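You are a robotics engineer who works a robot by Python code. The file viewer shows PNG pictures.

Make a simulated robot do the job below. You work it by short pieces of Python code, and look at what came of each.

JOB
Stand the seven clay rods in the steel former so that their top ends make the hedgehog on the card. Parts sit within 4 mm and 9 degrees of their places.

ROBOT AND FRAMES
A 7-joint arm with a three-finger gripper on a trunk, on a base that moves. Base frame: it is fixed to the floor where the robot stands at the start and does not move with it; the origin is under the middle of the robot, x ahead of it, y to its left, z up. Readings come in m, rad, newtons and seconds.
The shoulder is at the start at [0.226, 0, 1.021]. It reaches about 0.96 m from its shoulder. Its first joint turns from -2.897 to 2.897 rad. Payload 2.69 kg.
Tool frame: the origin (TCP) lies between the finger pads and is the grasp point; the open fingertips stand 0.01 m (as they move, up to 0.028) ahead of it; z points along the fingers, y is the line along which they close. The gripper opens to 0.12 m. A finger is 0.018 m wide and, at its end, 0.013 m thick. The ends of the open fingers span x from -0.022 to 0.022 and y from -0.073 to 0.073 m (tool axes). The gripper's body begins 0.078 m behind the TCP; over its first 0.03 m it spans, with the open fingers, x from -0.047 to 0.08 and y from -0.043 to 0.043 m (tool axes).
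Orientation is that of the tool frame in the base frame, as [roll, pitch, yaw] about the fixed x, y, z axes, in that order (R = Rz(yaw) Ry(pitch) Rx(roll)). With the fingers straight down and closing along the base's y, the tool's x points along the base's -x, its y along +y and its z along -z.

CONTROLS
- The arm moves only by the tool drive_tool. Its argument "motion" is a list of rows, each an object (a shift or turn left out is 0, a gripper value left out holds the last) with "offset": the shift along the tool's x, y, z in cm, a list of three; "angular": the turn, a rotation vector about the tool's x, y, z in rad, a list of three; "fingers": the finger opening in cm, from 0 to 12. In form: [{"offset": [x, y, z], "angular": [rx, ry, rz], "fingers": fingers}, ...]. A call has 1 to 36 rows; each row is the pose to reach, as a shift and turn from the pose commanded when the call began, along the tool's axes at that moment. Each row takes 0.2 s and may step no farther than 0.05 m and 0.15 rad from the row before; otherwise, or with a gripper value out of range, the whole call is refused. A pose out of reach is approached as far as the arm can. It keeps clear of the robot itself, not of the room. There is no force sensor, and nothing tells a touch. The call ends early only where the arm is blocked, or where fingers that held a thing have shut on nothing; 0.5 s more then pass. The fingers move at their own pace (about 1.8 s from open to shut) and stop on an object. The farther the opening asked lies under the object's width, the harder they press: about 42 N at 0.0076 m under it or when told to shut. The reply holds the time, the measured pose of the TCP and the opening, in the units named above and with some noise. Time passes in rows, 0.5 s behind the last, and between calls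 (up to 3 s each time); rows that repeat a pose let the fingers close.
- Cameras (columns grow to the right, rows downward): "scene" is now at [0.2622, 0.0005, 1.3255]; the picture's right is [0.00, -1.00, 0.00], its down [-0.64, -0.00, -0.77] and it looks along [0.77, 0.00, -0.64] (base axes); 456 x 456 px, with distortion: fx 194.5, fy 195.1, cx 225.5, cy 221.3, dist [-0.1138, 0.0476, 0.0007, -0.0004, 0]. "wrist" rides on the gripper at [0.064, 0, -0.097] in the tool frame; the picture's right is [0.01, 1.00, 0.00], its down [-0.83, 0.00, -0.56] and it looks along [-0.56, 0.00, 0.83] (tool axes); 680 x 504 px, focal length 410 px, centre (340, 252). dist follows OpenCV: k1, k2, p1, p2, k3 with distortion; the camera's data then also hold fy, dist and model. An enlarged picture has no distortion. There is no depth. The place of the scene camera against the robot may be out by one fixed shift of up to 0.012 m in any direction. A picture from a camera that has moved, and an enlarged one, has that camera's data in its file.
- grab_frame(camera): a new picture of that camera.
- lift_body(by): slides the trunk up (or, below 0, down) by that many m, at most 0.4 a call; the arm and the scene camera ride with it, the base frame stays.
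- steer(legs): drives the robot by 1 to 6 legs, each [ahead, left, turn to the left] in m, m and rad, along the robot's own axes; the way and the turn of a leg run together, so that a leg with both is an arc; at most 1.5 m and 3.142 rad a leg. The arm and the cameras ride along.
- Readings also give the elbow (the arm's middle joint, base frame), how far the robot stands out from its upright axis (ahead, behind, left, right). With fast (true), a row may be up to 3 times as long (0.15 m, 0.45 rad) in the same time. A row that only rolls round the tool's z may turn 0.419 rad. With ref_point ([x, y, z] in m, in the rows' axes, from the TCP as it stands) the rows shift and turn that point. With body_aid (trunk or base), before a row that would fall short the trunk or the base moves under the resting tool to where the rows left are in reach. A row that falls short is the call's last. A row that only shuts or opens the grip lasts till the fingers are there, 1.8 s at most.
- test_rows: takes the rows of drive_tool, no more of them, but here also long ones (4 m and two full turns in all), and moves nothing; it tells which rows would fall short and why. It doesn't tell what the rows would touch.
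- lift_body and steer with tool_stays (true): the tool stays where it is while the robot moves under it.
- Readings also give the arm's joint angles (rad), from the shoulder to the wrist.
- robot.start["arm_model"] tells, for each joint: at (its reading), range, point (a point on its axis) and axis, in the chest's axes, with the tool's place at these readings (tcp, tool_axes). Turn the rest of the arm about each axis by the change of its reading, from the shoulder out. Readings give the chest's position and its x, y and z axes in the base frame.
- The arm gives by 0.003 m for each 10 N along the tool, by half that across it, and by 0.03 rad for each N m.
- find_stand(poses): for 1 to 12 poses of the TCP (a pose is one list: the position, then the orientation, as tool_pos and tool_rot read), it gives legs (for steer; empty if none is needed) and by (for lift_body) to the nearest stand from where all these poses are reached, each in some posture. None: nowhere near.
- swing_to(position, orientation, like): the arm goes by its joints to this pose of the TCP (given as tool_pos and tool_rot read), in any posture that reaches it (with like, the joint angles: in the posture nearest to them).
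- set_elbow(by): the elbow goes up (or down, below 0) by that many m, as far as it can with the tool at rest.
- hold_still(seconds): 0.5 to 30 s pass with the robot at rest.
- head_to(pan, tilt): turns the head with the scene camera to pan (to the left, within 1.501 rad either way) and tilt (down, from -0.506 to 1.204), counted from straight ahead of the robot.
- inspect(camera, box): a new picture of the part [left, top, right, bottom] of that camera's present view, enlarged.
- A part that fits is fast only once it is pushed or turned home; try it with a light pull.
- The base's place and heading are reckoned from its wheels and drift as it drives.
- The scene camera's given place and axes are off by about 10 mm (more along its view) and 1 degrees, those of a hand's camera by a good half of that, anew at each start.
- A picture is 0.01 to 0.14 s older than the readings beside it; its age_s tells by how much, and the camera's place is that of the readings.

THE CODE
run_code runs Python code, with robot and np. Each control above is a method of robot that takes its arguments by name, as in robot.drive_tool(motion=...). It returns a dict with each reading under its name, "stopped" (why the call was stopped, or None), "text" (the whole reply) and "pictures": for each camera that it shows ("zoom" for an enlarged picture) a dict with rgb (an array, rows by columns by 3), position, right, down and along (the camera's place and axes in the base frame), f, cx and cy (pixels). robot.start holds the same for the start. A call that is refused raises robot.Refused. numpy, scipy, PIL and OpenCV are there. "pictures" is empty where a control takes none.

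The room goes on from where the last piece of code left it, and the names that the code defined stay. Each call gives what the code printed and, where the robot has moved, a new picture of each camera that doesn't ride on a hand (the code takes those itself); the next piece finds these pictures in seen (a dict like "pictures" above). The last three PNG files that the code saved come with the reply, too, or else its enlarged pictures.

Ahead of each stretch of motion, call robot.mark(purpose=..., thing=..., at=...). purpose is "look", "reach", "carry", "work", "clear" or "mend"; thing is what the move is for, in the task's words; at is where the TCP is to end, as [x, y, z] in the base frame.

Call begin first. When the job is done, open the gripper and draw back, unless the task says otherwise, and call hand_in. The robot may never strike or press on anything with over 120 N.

Request:
begin()

```text
The code runs in /workdir/runs/start0.
t: 0.0
tool_pos: [0.5883, 0.2331, 1.0043]
tool_rot: [-3.139, 0.0, -3.141]
gripper_width: 0.1198
joint angles: [-1.573, 1.861, 1.194, 1.874, -1.972, -1.826, -0.408]
elbow: [0.2597, 0.3399, 1.1328]
trunk travel left (down, up): [-0.598, 0.015]
robot x, y, heading: [-0.0016, 0.0054, 0.004]
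stands out: [0.635, 0.306, 0.413, 0.306]
chest position: [0.1272, 0.0013, 1.0212]
chest axes: [[1.0, 0.0, 0.0], [0.0, 1.0, 0.0], [0.0, 0.0, 1.0]]
head pan, tilt: [0.005, 0.691]
at 0 s; pictures: scene
```

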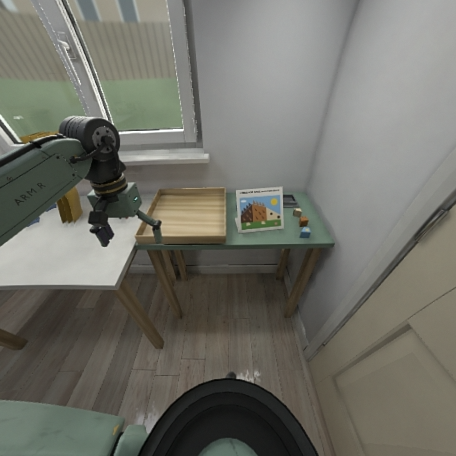

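```python
print(robot.start.keys())
print(robot.start['text'])
print(robot.start['arm_model'])
p=robot.start['pictures']['scene']
print({k:v for k,v in p.items() if k!='rgb'})
from PIL import Image
r=robot.inspect(camera='scene',box=[130,150,340,290])
print({k:(v if k!='rgb' else v.shape) for k,v in r['pictures']['zoom'].items()})
Image.fromarray(r['pictures']['zoom']['rgb']).save('a.png')
r=robot.inspect(camera='scene',box=[228,175,318,250])
Image.fromarray(r['pictures']['zoom']['rgb']).save('b.png')
r=robot.grab_frame(camera='wrist')
Image.fromarray(r['pictures']['wrist']['rgb']).save('c.png')
print({k:(v if k!='rgb' else v.shape) for k,v in r['pictures']['wrist'].items()})
```

```text
dict_keys(['stopped', 'text', 't', 'tool_pos', 'tool_rot', 'gripper_width', 'joint angles', 'elbow', 'trunk travel left (down, up)', 'robot x, y, heading', 'stands out', 'chest position', 'chest axes', 'head pan, tilt', 'pictures', 'arm_model'])
t: 0.0
tool_pos: [0.5883, 0.2331, 1.0043]
tool_rot: [-3.139, 0.0, -3.141]
gripper_width: 0.1198
joint angles: [-1.573, 1.861, 1.194, 1.874, -1.972, -1.826, -0.408]
elbow: [0.2597, 0.3399, 1.1328]
trunk travel left (down, up): [-0.598, 0.015]
robot x, y, heading: [-0.0016, 0.0054, 0.004]
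stands out: [0.635, 0.306, 0.413, 0.306]
chest position: [0.1272, 0.0013, 1.0212]
chest axes: [[1.0, 0.0, 0.0], [0.0, 1.0, 0.0], [0.0, 0.0, 1.0]]
head pan, tilt: [0.005, 0.691]
{'at': [-1.57341, 1.85982, 1.19311, 1.87413, -1.97152, -1.82561, -0.40876], 'range': [[-2.86234, 2.86234], [-1.15192, 2.16421], [-2.56563, 2.56563], [0.03491, 2.56563], [-2.86234, 2.86234], [-2.00713, 2.00713], [-3.00197, 3.00197]], 'point': [[0.1, 0.0, 0.1], [0.1, 0.0, 0.0], [0.0997, 0.1035, 0.0308], [0.1319, 0.3414, 0.1151], [0.244, 0.3284, 0.1574], [0.4614, 0.2343, 0.2192], [0.4614, 0.2343, 0.1492]], 'axis': [[0.0, 0.0, -1.0], [1.0, 0.0025, 0.0], [-0.0024, 0.9585, 0.285], [0.3681, 0.2658, -0.891], [0.8881, -0.3843, 0.2522], [-0.3972, -0.9177, -0.0001], [0.0002, 0.0, -1.0]], 'slides': [False, False, False, False, False, False, False], 'tcp': [0.4614, 0.2343, -0.0162], 'tool_axes': [[-1.0, -0.0004, -0.0002], [-0.0004, 1.0, 0.0], [0.0002, 0.0, -1.0]]}
{'position': array([2.6220e-01, 5.0000e-04, 1.3255e+00]), 'right': array([ 0.0046, -1.    ,  0.    ]), 'down': array([-0.6368, -0.003 , -0.771 ]), 'along': array([ 0.771 ,  0.0036, -0.6368]), 'f': 194.5, 'cx': 225.5, 'cy': 221.3, 'fy': 195.1, 'dist': array([-0.1138,  0.0476,  0.0007, -0.0004,  0.    ]), 'model': 'radial', 'age_s': 0.043}
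{'position': array([2.6220e-01, 5.0000e-04, 1.3255e+00]), 'right': array([ 0.0046, -1.    ,  0.    ]), 'down': array([-0.6368, -0.003 , -0.771 ]), 'along': array([ 0.771 ,  0.0036, -0.6368]), 'f': 403.8, 'cx': 206.1, 'cy': 231.0, 'age_s': 0.043, 'rgb': (456, 456, 3)}
{'position': array([0.5236, 0.2343, 1.1014]), 'right': array([-5.6e-03,  1.0e+00,  7.0e-04]), 'down': array([0.8309, 0.0042, 0.5563]), 'along': array([ 0.5563,  0.0037, -0.8309]), 'f': 410.0, 'cx': 340.0, 'cy': 252.0, 'age_s': 0.033, 'rgb': (504, 680, 3)}
at 0 s; pictures: a.png, b.png, c.png
```

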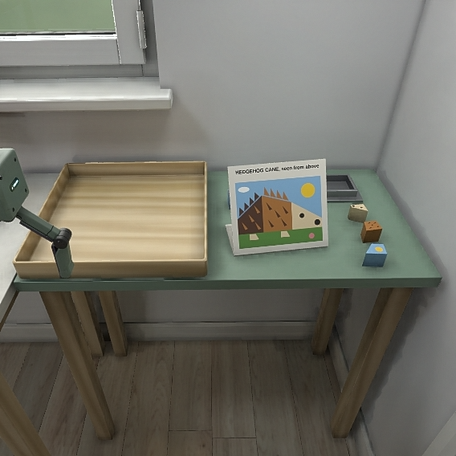

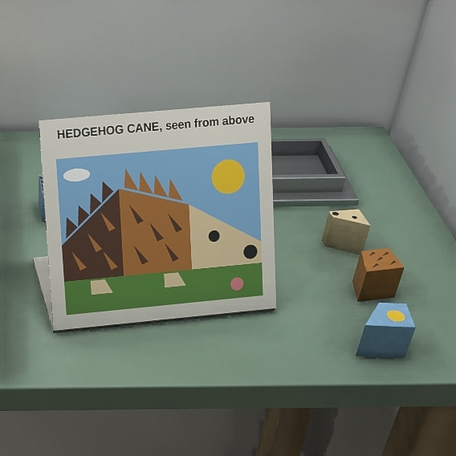

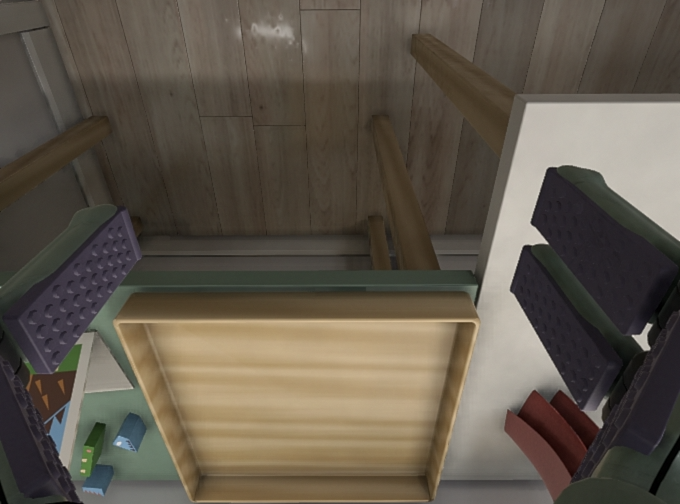

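```python
import cv2
def zoom(cam,box,name=None,scale=1):
    r=robot.inspect(camera=cam,box=box)
    p=r['pictures']['zoom']
    if name:
        im=Image.fromarray(p['rgb'])
        if scale!=1: im=im.resize((int(im.width*scale),int(im.height*scale)),Image.LANCZOS)
        im.save(name)
    return p
card0=zoom('scene',[234,184,286,236],'a.png',2)
print({k:(v if k!='rgb' else v.shape) for k,v in card0.items()})
w0=zoom('wrist',[40,380,200,504],'b.png',1.5)
print({k:(v if k!='rgb' else v.shape) for k,v in w0.items()})
s0=zoom('scene',[270,186,326,242],'c.png',2)
print({k:(v if k!='rgb' else v.shape) for k,v in s0.items()})
```

```text
{'position': array([2.6220e-01, 5.0000e-04, 1.3255e+00]), 'right': array([ 0.0046, -1.    ,  0.    ]), 'down': array([-0.6368, -0.003 , -0.771 ]), 'along': array([ 0.771 ,  0.0036, -0.6368]), 'f': 1675.6, 'cx': -73.1, 'cy': 326.7, 'age_s': 0.043, 'rgb': (456, 456, 3)}
{'position': array([0.5236, 0.2343, 1.1014]), 'right': array([-5.6e-03,  1.0e+00,  7.0e-04]), 'down': array([0.8309, 0.0042, 0.5563]), 'along': array([ 0.5563,  0.0037, -0.8309]), 'f': 1666.4, 'cx': 1234.2, 'cy': -520.3, 'age_s': 0.033, 'rgb': (504, 680, 3)}
{'position': array([2.6220e-01, 5.0000e-04, 1.3255e+00]), 'right': array([ 0.0046, -1.    ,  0.    ]), 'down': array([-0.6368, -0.003 , -0.771 ]), 'along': array([ 0.771 ,  0.0036, -0.6368]), 'f': 1500.2, 'cx': -345.2, 'cy': 286.3, 'age_s': 0.043, 'rgb': (456, 456, 3)}
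at 0 s; pictures: a.png, b.png, c.png
```

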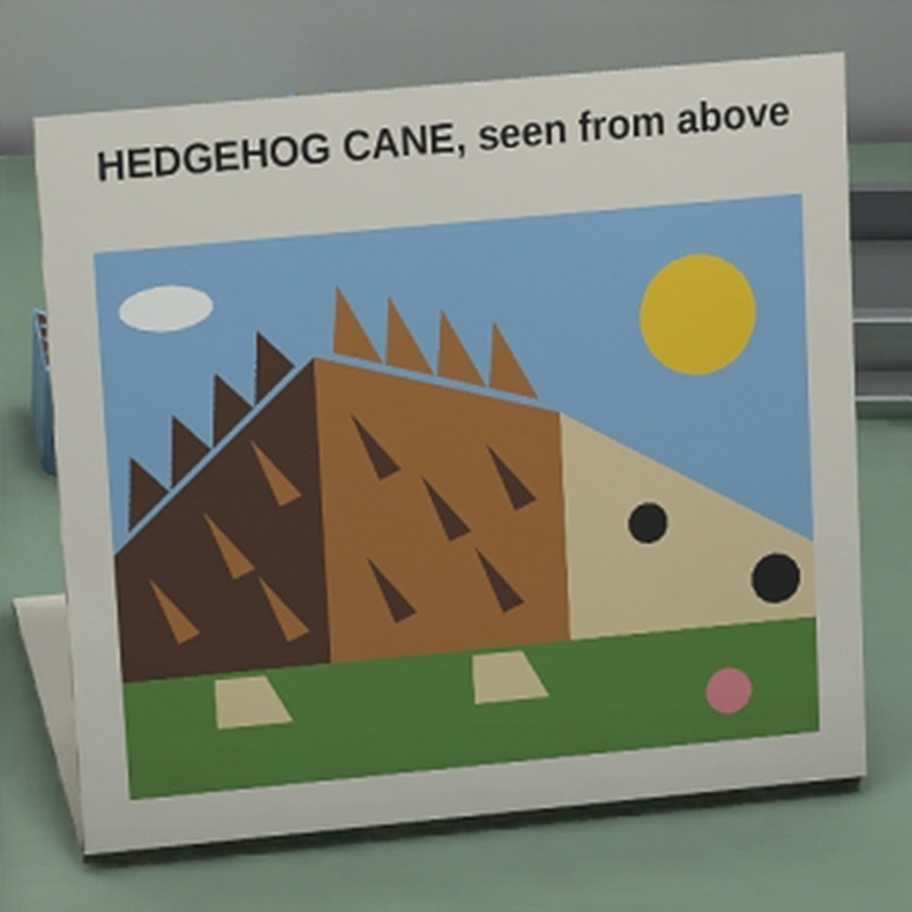

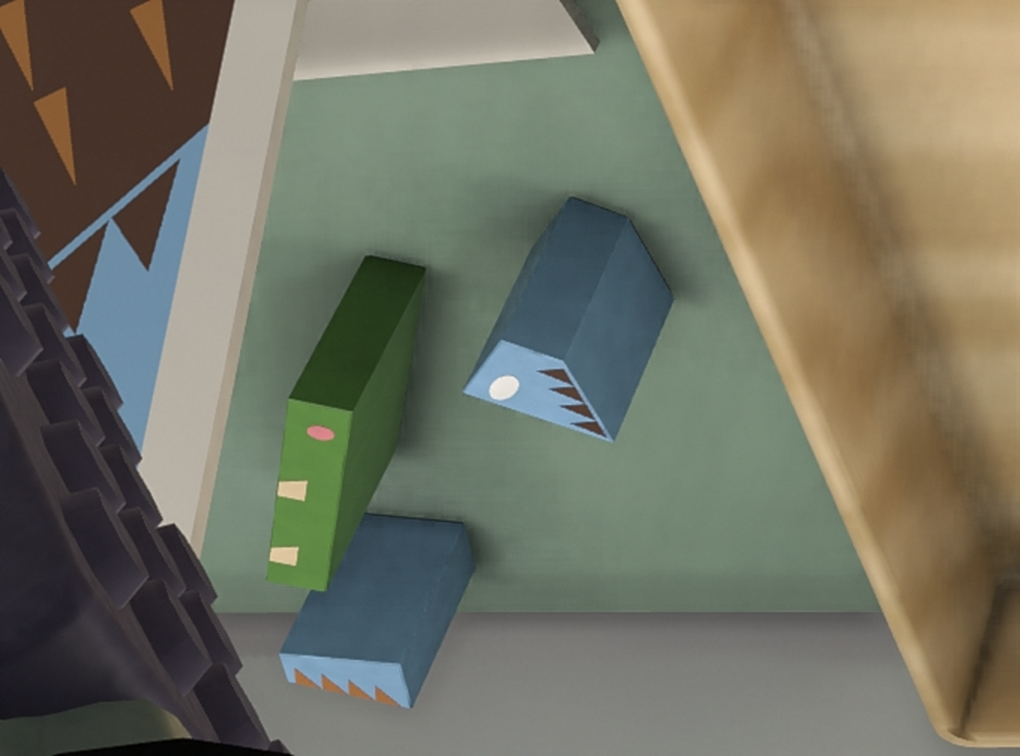

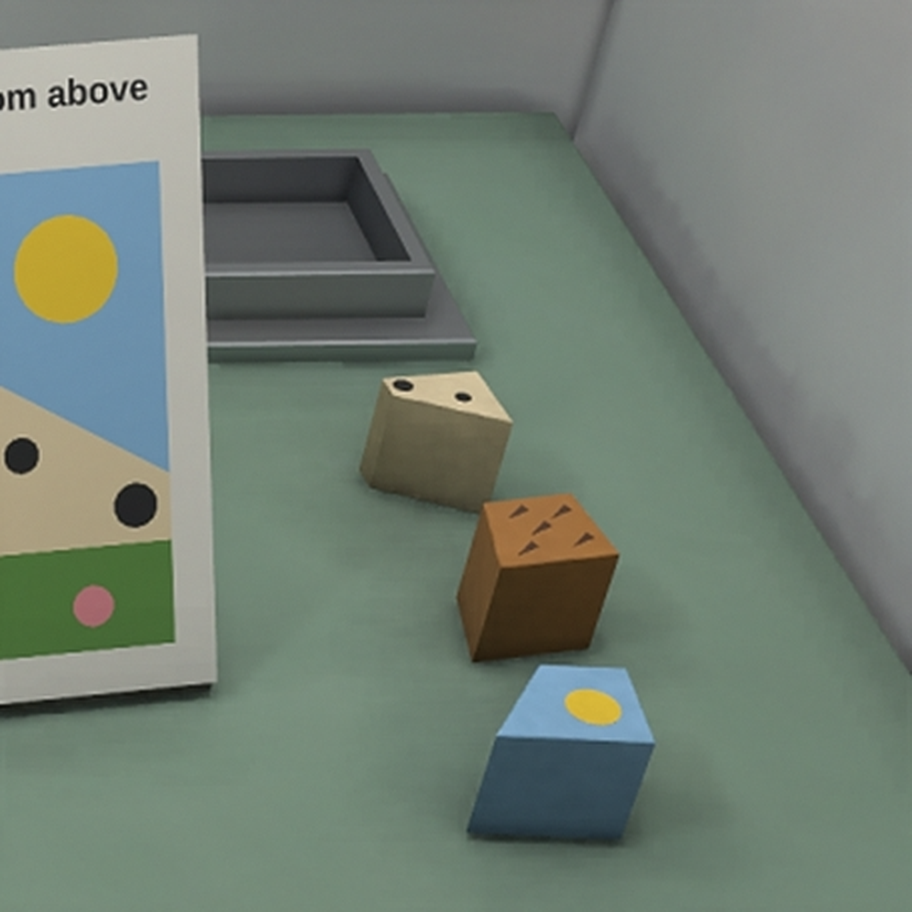

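```python
from scipy.spatial.transform import Rotation as Rot
np.set_printoptions(precision=4,suppress=True,linewidth=160)
def ray(p,u,v):
    f=p['f']; fy=p.get('fy',f)
    if p.get('dist') is not None:
        K=np.array([[f,0,p['cx']],[0,fy,p['cy']],[0,0,1]])
        x,y=cv2.undistortPoints(np.array([[[u,v]]],float),K,np.array(p['dist'],float))[0,0]
    else:
        x=(u-p['cx'])/f; y=(v-p['cy'])/fy
    d=np.array(p['along'])+x*np.array(p['right'])+y*np.array(p['down'])
    return np.array(p['position']),d/np.linalg.norm(d)
def onz(p,u,v,z):
    o,d=ray(p,u,v); return o+d*(z-o[2])/d[2]
def tri(*rs):
    A=np.zeros((3,3));b=np.zeros(3)
    for o,d in rs:
        M=np.eye(3)-np.outer(d,d);A+=M;b+=M@o
    X=np.linalg.solve(A,b)
    return X,[round(float(np.linalg.norm(np.cross(X-o,d))),4) for o,d in rs]
def proj(p,X):
    X=np.atleast_2d(X)-p['position']
    c=np.stack([X@p['right'],X@p['down'],X@p['along']],1)
    f=p['f']; fy=p.get('fy',f)
    if p.get('dist') is not None:
        K=np.array([[f,0,p['cx']],[0,fy,p['cy']],[0,0,1]])
        return cv2.projectPoints(c,np.zeros(3),np.zeros(3),K,np.array(p['dist'],float))[0][:,0]
    return np.stack([p['cx']+f*c[:,0]/c[:,2],p['cy']+fy*c[:,1]/c[:,2]],1)
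sA=zoom('scene',[130,150,340,290],'a.png',2)
wA=robot.grab_frame(camera='wrist')['pictures']['wrist']
Image.fromarray(wA['rgb']).resize((1360,1008),Image.LANCZOS).save('b.png')
print('tray FR top',tri(ray(sA,207,261),ray(wA,114,322)))
print('tray FL top',tri(ray(sA,14,262),ray(wA,479,321)))
print('tray BR top',tri(ray(sA,207,162),ray(wA,190,501)))
print('card base back-left',tri(ray(card0,13/2,598/2),ray(w0,594/1.5,53/1.5)))
```

```text
tray FR top (array([0.8224, 0.0014, 0.788 ]), [0.0002, 0.0002])
tray FL top (array([0.8623, 0.4009, 0.7437]), [0.0013, 0.0013])
tray BR top (array([1.2076, 0.0027, 0.7834]), [0.0005, 0.0005])
card base back-left (array([ 0.9855, -0.0402,  0.7464]), [0.0013, 0.0013])
at 0 s; pictures: a.png, b.png
```

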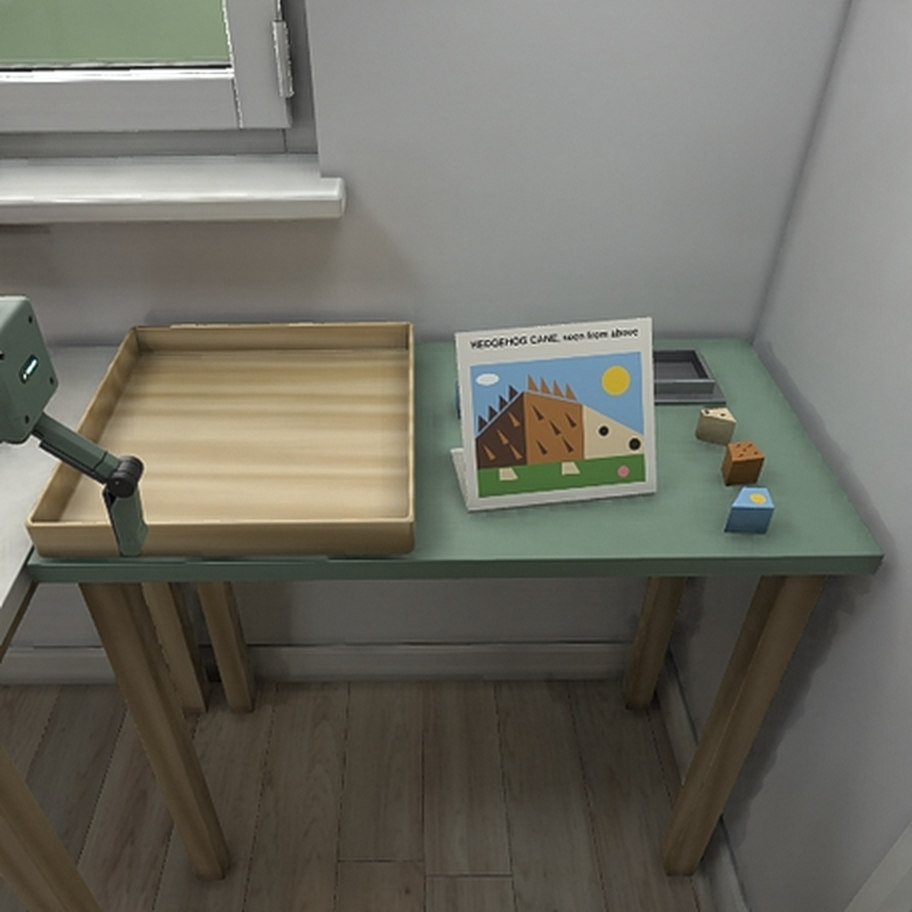

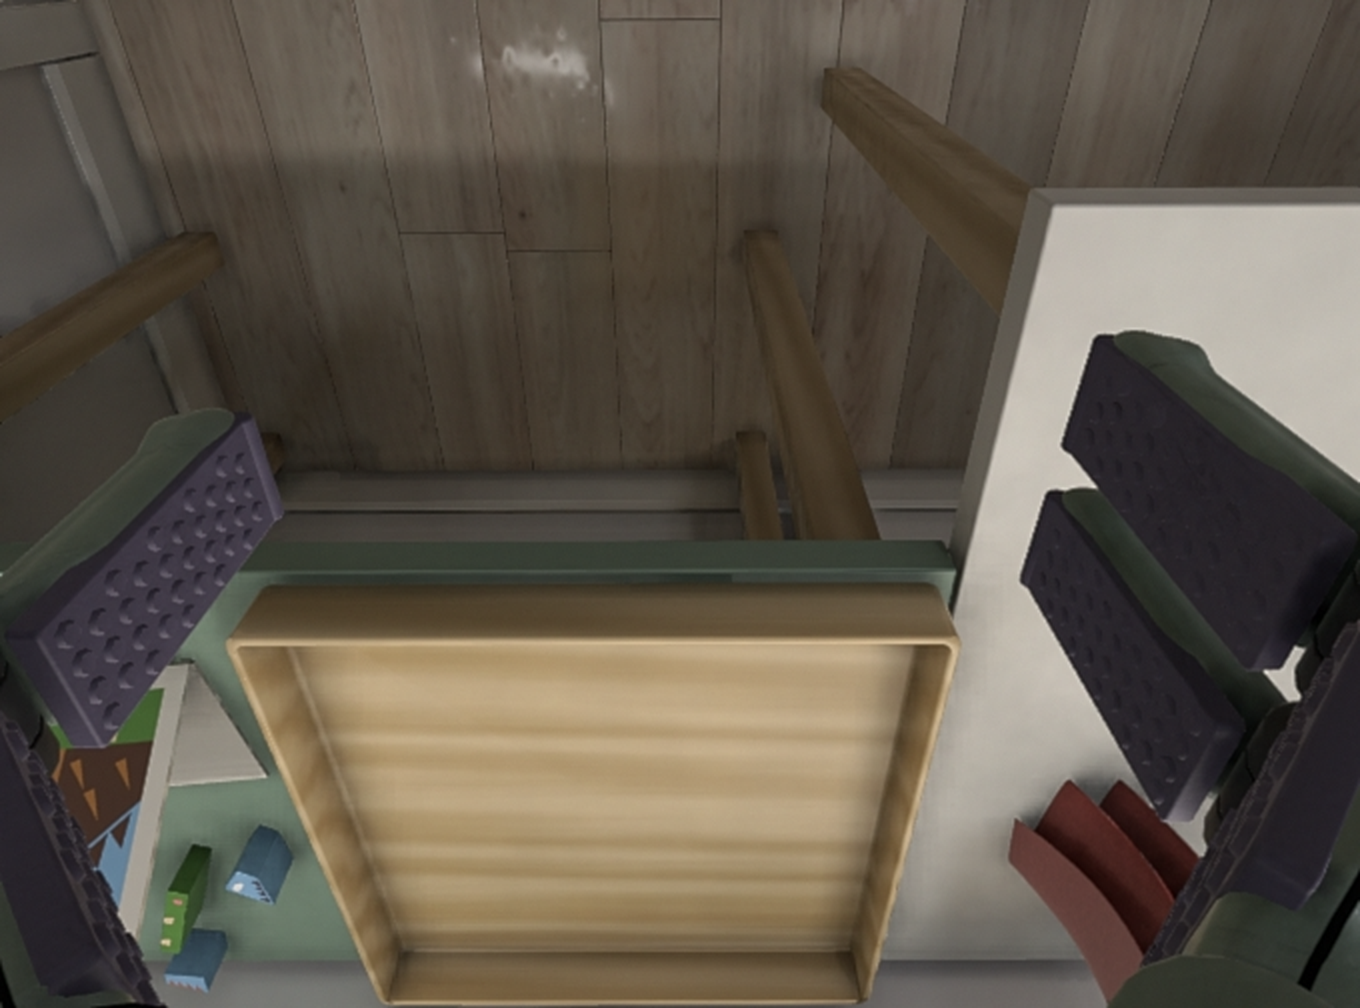

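```python
ZT=0.74
for n,(u,v) in dict(FR=(883,555),BR=(749,340),FL=(30,563),cardBL=(468,510),cardBR=(656,492),sunb=(747,531),orb=(742,483),beb=(715,442),formerFR=(724,403),formerBR=(707,356)).items():
    print(n,onz(sA,u/2,v/2,ZT))
S=robot.start['pictures']['scene']
for n,(u,v) in dict(wallfloor1=(306,360),wall2=(335,455),wall3=(296,315),legFR=(289,316),whiteleg=(160,348),backwall=(230,275),legFL=(180,317)).items():
    print(n,onz(S,u,v,0))
print('white table corner',tri(ray(S,117,287),ray(wA,1053/2,205/2)))
for n,(u,v) in dict(g1=(367,256),g2=(426,267),cl=(573,197),cl2=(674,298),m1=(466,522)).items():
    print(n,onz(w0,u/1.5,v/1.5,ZT))
print('card top-left',tri(ray(card0,35/2,118/2),ray(wA,137/2,932/2)))
print('card bot-left',tri(ray(card0,85/2,853/2),ray(wA,189/2,664/2)))
```

```text
FR [ 0.8273 -0.4673  0.74  ]
BR [ 1.2402 -0.4642  0.74  ]
FL [0.8125 0.381  0.74  ]
cardBL [ 0.8913 -0.0558  0.74  ]
cardBR [ 0.921 -0.262  0.74 ]
sunb [ 0.8609 -0.3421  0.74  ]
orb [ 0.9364 -0.3604  0.74  ]
beb [ 1.0096 -0.3514  0.74  ]
formerFR [ 1.0886 -0.3851  0.74  ]
formerBR [ 1.1982 -0.3942  0.74  ]
wallfloor1 [ 0.5805 -0.4766 -0.    ]
wall2 [ 0.2439 -0.4873  0.    ]
wall3 [ 0.8534 -0.4855  0.    ]
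legFR [ 0.8476 -0.4347  0.    ]
whiteleg [0.6435 0.4057 0.    ]
backwall [ 1.1884 -0.0316  0.    ]
legFL [0.8406 0.3145 0.    ]
white table corner (array([0.6165, 0.3907, 0.7314]), [0.0076, 0.0076])
g1 [ 1.0676 -0.1197  0.74  ]
g2 [ 1.072  -0.1069  0.74  ]
cl [ 1.0442 -0.0637  0.74  ]
cl2 [ 1.0844 -0.0502  0.74  ]
m1 [ 1.186  -0.1317  0.74  ]
card top-left (array([ 0.9542, -0.0412,  0.8924]), [0.0224, 0.0224])
card bot-left (array([ 0.8753, -0.0543,  0.752 ]), [0.002, 0.002])
at 0 s; pictures: none, as the robot has not moved
```

```python
def onx(p,u,v,x):
    o,d=ray(p,u,v); return o+d*(x-o[0])/d[0]
def ony(p,u,v,y):
    o,d=ray(p,u,v); return o+d*(y-o[1])/d[1]
a=onx(sA,320/2,178/2,1.24);print('sill back',a)
print('sill front',onz(sA,343/2,196/2,a[2]))
print('door thing',ony(S,437,215,-0.48))
# keep sharp pictures from this stand
keep0={}
keep0['card']=zoom('scene',[232,182,288,238])
keep0['right']=zoom('scene',[262,178,338,254])
zoom('scene',[330,150,456,330],'a.png',2)
AM=robot.start['arm_model']
def fk(q,chest=np.zeros(3)):
    T=np.eye(4);pts=[]
    for i in range(7):
        a=np.array(AM['axis'][i]);a=a/np.linalg.norm(a);p=np.array(AM['point'][i])
        pts.append(T[:3,:3]@p+T[:3,3]+chest)
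        R=Rot.from_rotvec(a*(q[i]-AM['at'][i])).as_matrix()
        M=np.eye(4);M[:3,:3]=R;M[:3,3]=p-R@p
        T=T@M
    return T[:3,:3]@np.array(AM['tcp'])+T[:3,3]+chest, T[:3,:3]@np.array(AM['tool_axes']).T, np.array(pts)
print(fk(robot.start['joint angles'],np.array(robot.start['chest position'])))
poses=[[0.875,-0.34,0.78,np.pi,0,np.pi],[1.15,-0.33,0.78,np.pi,0,np.pi],[1.2,-0.15,0.78,np.pi,0,np.pi],[1.06,-0.07,0.78,np.pi,0,np.pi]]
print(robot.find_stand(poses=poses))
```

```text
sill back [1.24   0.1173 0.9659]
sill front [1.1829 0.0853 0.9659]
door thing [ 0.5923 -0.48    1.0738]
(array([0.5885, 0.2355, 1.005 ]), array([[-1.    ,  0.0005, -0.0012],
       [ 0.0005,  1.    ,  0.0009],
       [ 0.0012,  0.0009, -1.    ]]), array([[0.2272, 0.0013, 1.1212],
       [0.2272, 0.0013, 1.0212],
       [0.2269, 0.1048, 1.0521],
       [0.2593, 0.3426, 1.1367],
       [0.3714, 0.3295, 1.1789],
       [0.5888, 0.2353, 1.2404],
       [0.5887, 0.2354, 1.1704]]))
{'stopped': None, 'text': 'legs: [[0.45, 0.0, 0.0]]\nby: 0.0', 'legs': [[0.45, 0.0, 0.0]], 'by': 0.0, 'pictures': {}}
at 0 s; pictures: scene, a.png
```

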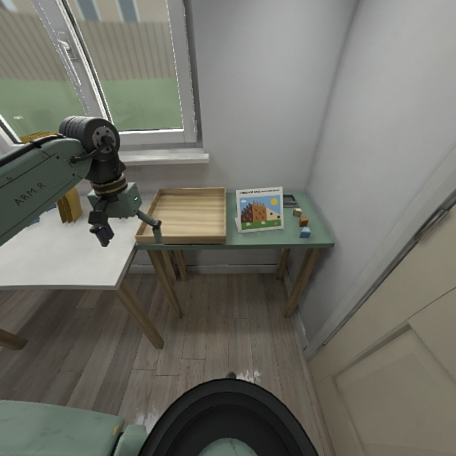

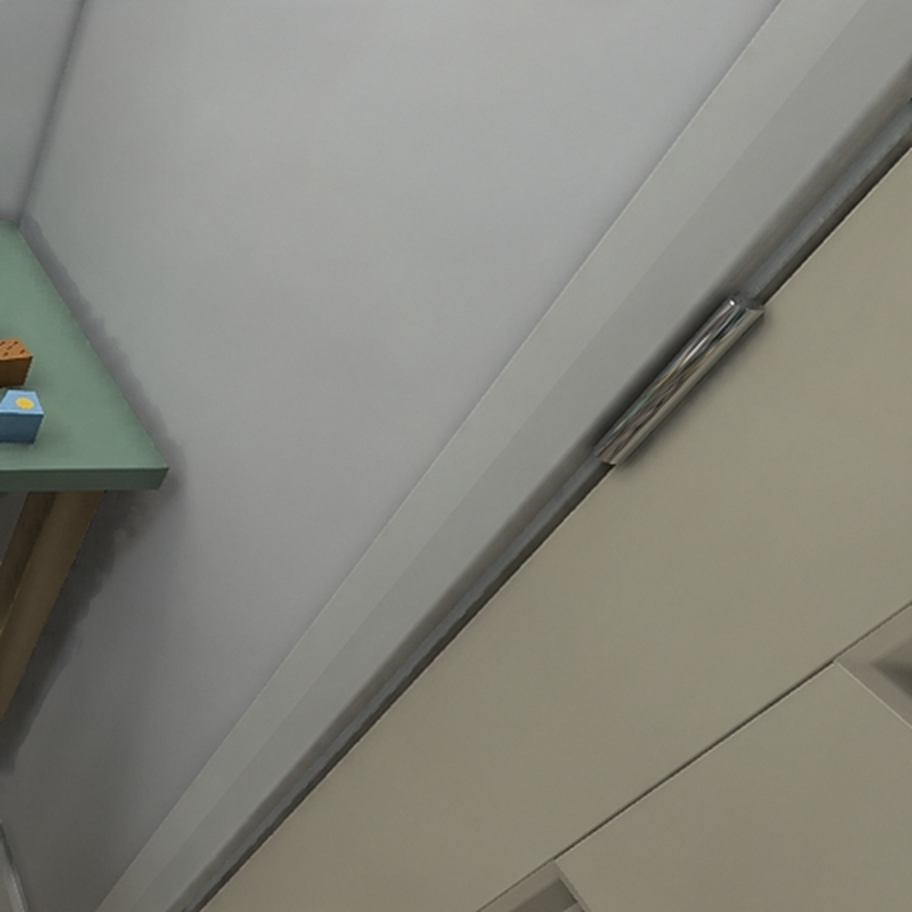

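```python
robot.mark(purpose='reach',thing='clay rods on the table',at=[1.05,0.135,1.004])
r=robot.steer(legs=[[0.46,-0.10,0.0]])
print(r['text'])
last=r
sB=zoom('scene',[180,200,380,400],'a.png',2)
wB=robot.grab_frame(camera='wrist')['pictures']['wrist']
Image.fromarray(wB['rgb']).save('b.png')
```

```text
t: 3.1
tool_pos: [1.0385, 0.1286, 1.0048]
tool_rot: [3.141, 0.001, 3.133]
gripper_width: 0.1198
joint angles: [-1.574, 1.861, 1.194, 1.874, -1.972, -1.826, -0.408]
elbow: [0.7109, 0.2371, 1.1348]
trunk travel left (down, up): [-0.598, 0.015]
robot x, y, heading: [0.4514, -0.0992, -0.007]
stands out: [0.635, 0.306, 0.413, 0.306]
chest position: [0.5757, -0.1023, 1.0208]
chest axes: [[1.0, -0.0084, -0.0002], [0.0084, 1.0, 0.0001], [0.0002, -0.0001, 1.0]]
head pan, tilt: [0.005, 0.691]
at 3 s; pictures: scene, a.png, b.png
```

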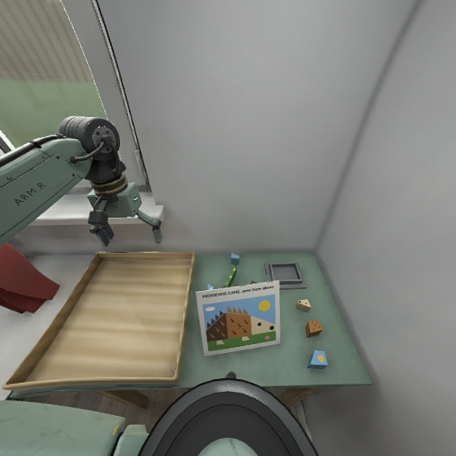

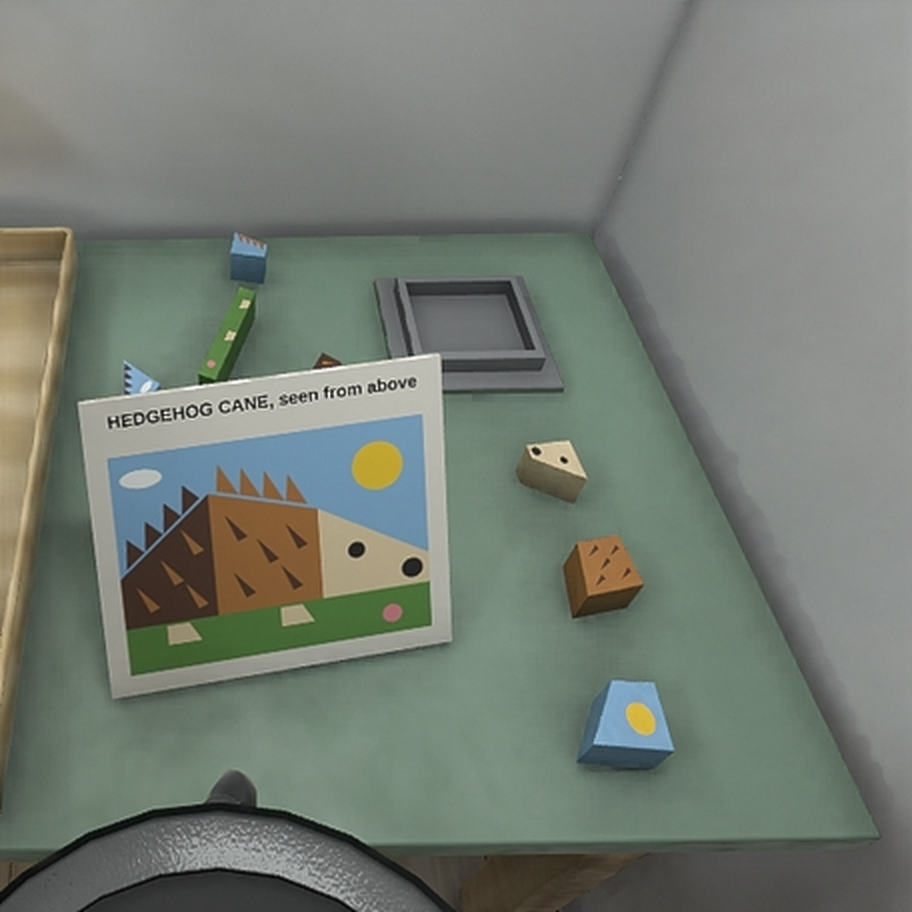

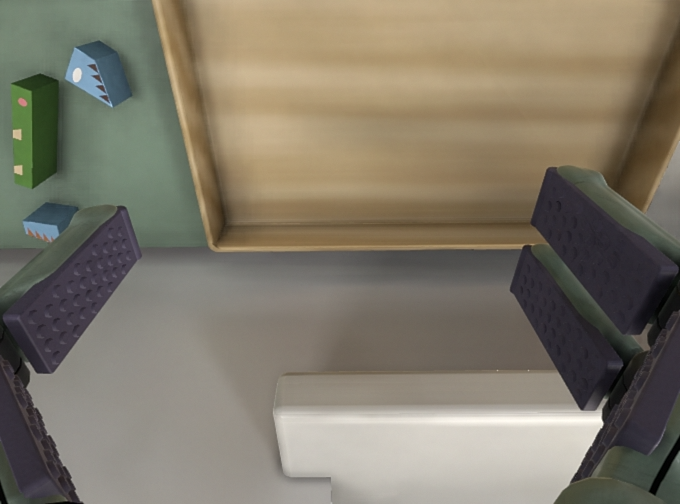

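```python
K1={}
K1['former']=zoom('scene',[255,247,315,307],'a.png',2)
K1['card']=zoom('scene',[192,272,286,366],'b.png',2)
K1['left']=zoom('scene',[200,245,260,305],'c.png',2)
K1['right']=zoom('scene',[272,295,350,373])
for k,p in K1.items(): print(k,{k:(v if k!='rgb' else v.shape) for k,v in p.items()})
```

```text
former {'position': array([ 0.7118, -0.1026,  1.3254]), 'right': array([-0.0038, -1.    , -0.0001]), 'down': array([-0.637 ,  0.0025, -0.7709]), 'along': array([ 0.7709, -0.0029, -0.637 ]), 'f': 1392.6, 'cx': -212.0, 'cy': -182.7, 'age_s': 0.027, 'rgb': (456, 456, 3)}
card {'position': array([ 0.7118, -0.1026,  1.3254]), 'right': array([-0.0038, -1.    , -0.0001]), 'down': array([-0.637 ,  0.0025, -0.7709]), 'along': array([ 0.7709, -0.0029, -0.637 ]), 'f': 870.7, 'cx': 163.4, 'cy': -228.1, 'age_s': 0.027, 'rgb': (456, 456, 3)}
left {'position': array([ 0.7118, -0.1026,  1.3254]), 'right': array([-0.0038, -1.    , -0.0001]), 'down': array([-0.637 ,  0.0025, -0.7709]), 'along': array([ 0.7709, -0.0029, -0.637 ]), 'f': 1437.7, 'cx': 193.4, 'cy': -175.4, 'age_s': 0.027, 'rgb': (456, 456, 3)}
right {'position': array([ 0.7118, -0.1026,  1.3254]), 'right': array([-0.0038, -1.    , -0.0001]), 'down': array([-0.637 ,  0.0025, -0.7709]), 'along': array([ 0.7709, -0.0029, -0.637 ]), 'f': 1020.4, 'cx': -247.0, 'cy': -393.6, 'age_s': 0.027, 'rgb': (456, 456, 3)}
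at 3 s; pictures: a.png, b.png, c.png
```

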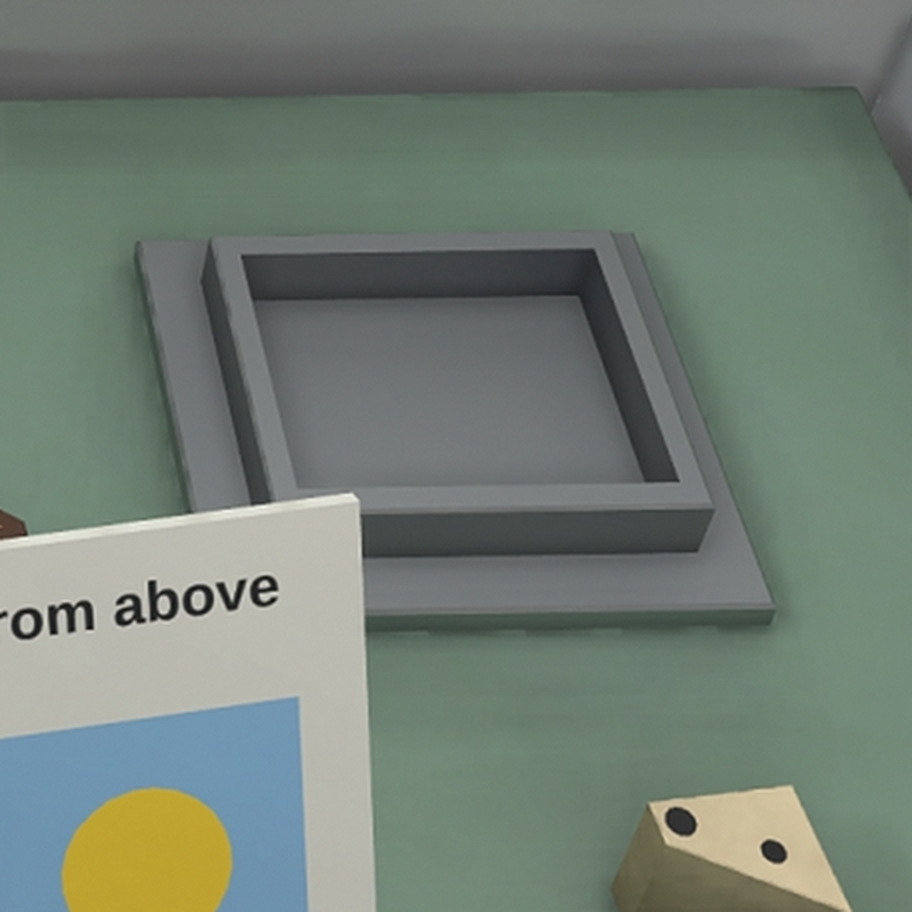

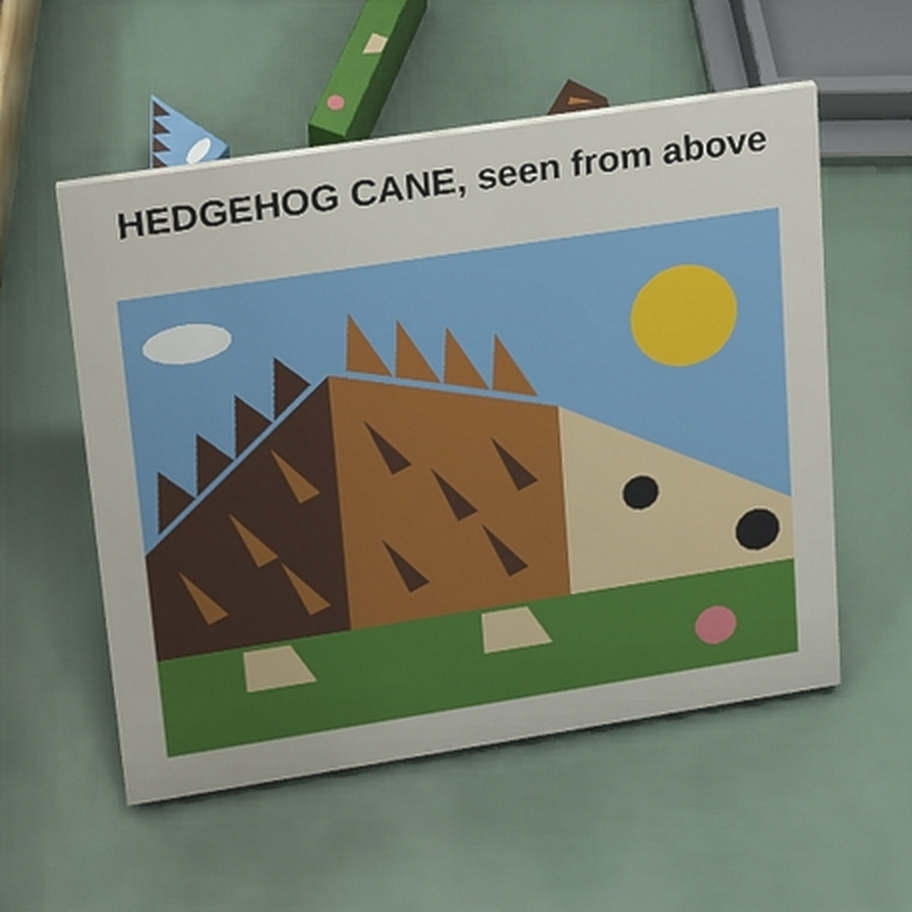

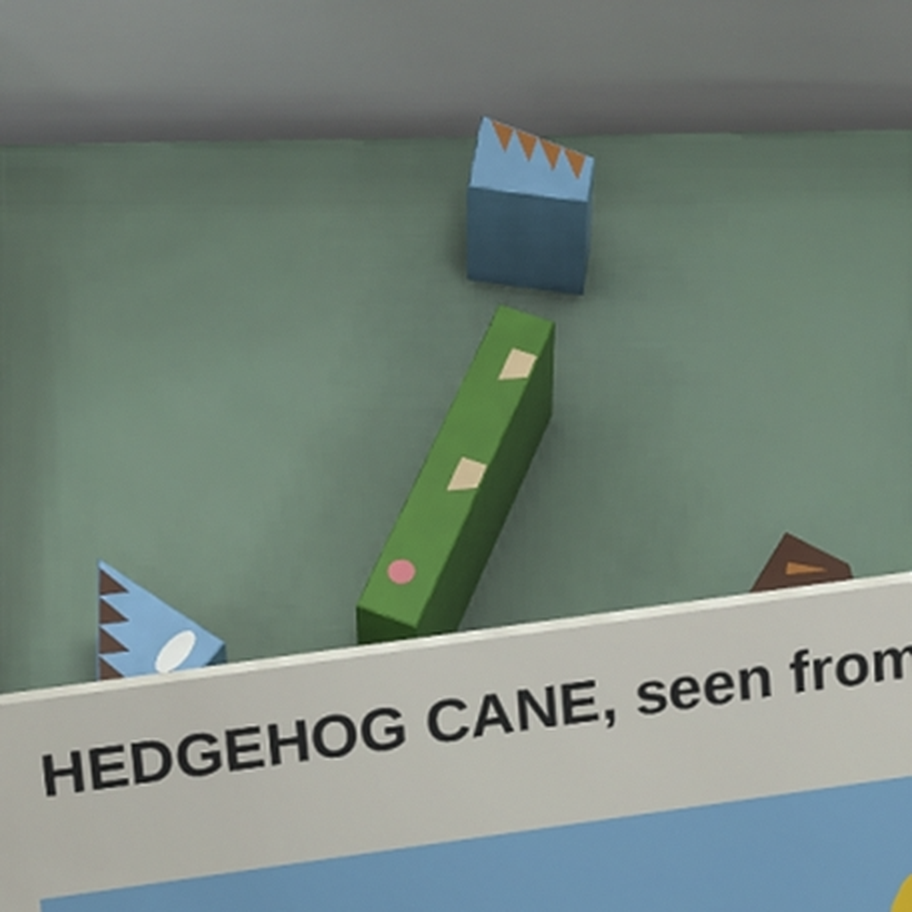

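```python
Image.fromarray(K1['right']['rgb']).resize((912,912),Image.LANCZOS).save('a.png')
rr=robot.inspect(camera='wrist',box=[0,25,200,255])
K1['wl']=rr['pictures']['zoom']
print(rr.keys()); print(rr['text'])
Image.fromarray(K1['wl']['rgb']).resize((1360,1008),Image.LANCZOS).save('b.png')
print({k:(v if k!='rgb' else v.shape) for k,v in K1['wl'].items()})
# card layout by homography
src=np.array([[117.5,302],[778,208],[798,651],[167.5,757]],np.float32)
H=cv2.getPerspectiveTransform(src,np.array([[0,1],[1,1],[1,0],[0,0]],np.float32))
pts=np.array([[[146,555],[329,376],[558,406],[791,496],[157,661],[352,630],[571,594],[794,558]]],np.float32)
print(cv2.perspectiveTransform(pts,H))
for z in (0.76,0.765,0.77):
    P=np.array([onz(K1['former'],u/2,v/2,z) for u,v in [(242,255),(595,250),(679,482),(297,488)]])
    print(P,np.linalg.norm(P-np.roll(P,-1,0),axis=1))
for n,a,b in [('TL',(35,118),(57,184)),('TR',(845,53),(816,84)),('BR',(866,775),(840,683)),('BL',(85,853),(129,804))]:
    print(n,tri(ray(card0,a[0]/2,a[1]/2),ray(K1['card'],b[0]/2,b[1]/2)))
```

```text
dict_keys(['stopped', 'text', '2.19 times; it has an f, cx and cy of its own', 'pictures'])
2.19 times; it has an f, cx and cy of its own
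{'position': array([0.9745, 0.1275, 1.1017]), 'right': array([0.0021, 1.    , 0.0008]), 'down': array([ 0.8311, -0.0021,  0.5563]), 'along': array([ 0.5563, -0.0004, -0.8311]), 'f': 898.4, 'cx': 745.0, 'cy': 497.4, 'age_s': 0.05, 'rgb': (504, 680, 3)}
[[[0.001  0.4549]
  [0.2983 0.7801]
  [0.6414 0.6411]
  [1.     0.3599]
  [0.0001 0.2186]
  [0.2986 0.217 ]
  [0.6419 0.2178]
  [1.0003 0.2172]]]
[[ 1.1509 -0.2714  0.76  ]
 [ 1.1521 -0.3605  0.76  ]
 [ 1.0852 -0.3609  0.76  ]
 [ 1.0839 -0.2716  0.76  ]] [0.0891 0.0669 0.0893 0.067 ]
[[ 1.147  -0.2699  0.765 ]
 [ 1.1482 -0.3582  0.765 ]
 [ 1.0819 -0.3586  0.765 ]
 [ 1.0806 -0.2701  0.765 ]] [0.0883 0.0663 0.0885 0.0664]
[[ 1.1431 -0.2684  0.77  ]
 [ 1.1443 -0.3559  0.77  ]
 [ 1.0786 -0.3563  0.77  ]
 [ 1.0773 -0.2686  0.77  ]] [0.0875 0.0658 0.0877 0.0658]
TL (array([ 0.9456, -0.0373,  0.924 ]), [0.0014, 0.0014])
TR (array([ 0.9727, -0.2325,  0.9258]), [0.0008, 0.0008])
BR (array([ 0.8817, -0.2457,  0.7759]), [0.0006, 0.0006])
BL (array([ 0.8547, -0.0516,  0.7742]), [0.0009, 0.0009])
at 3 s; pictures: a.png, b.png
```

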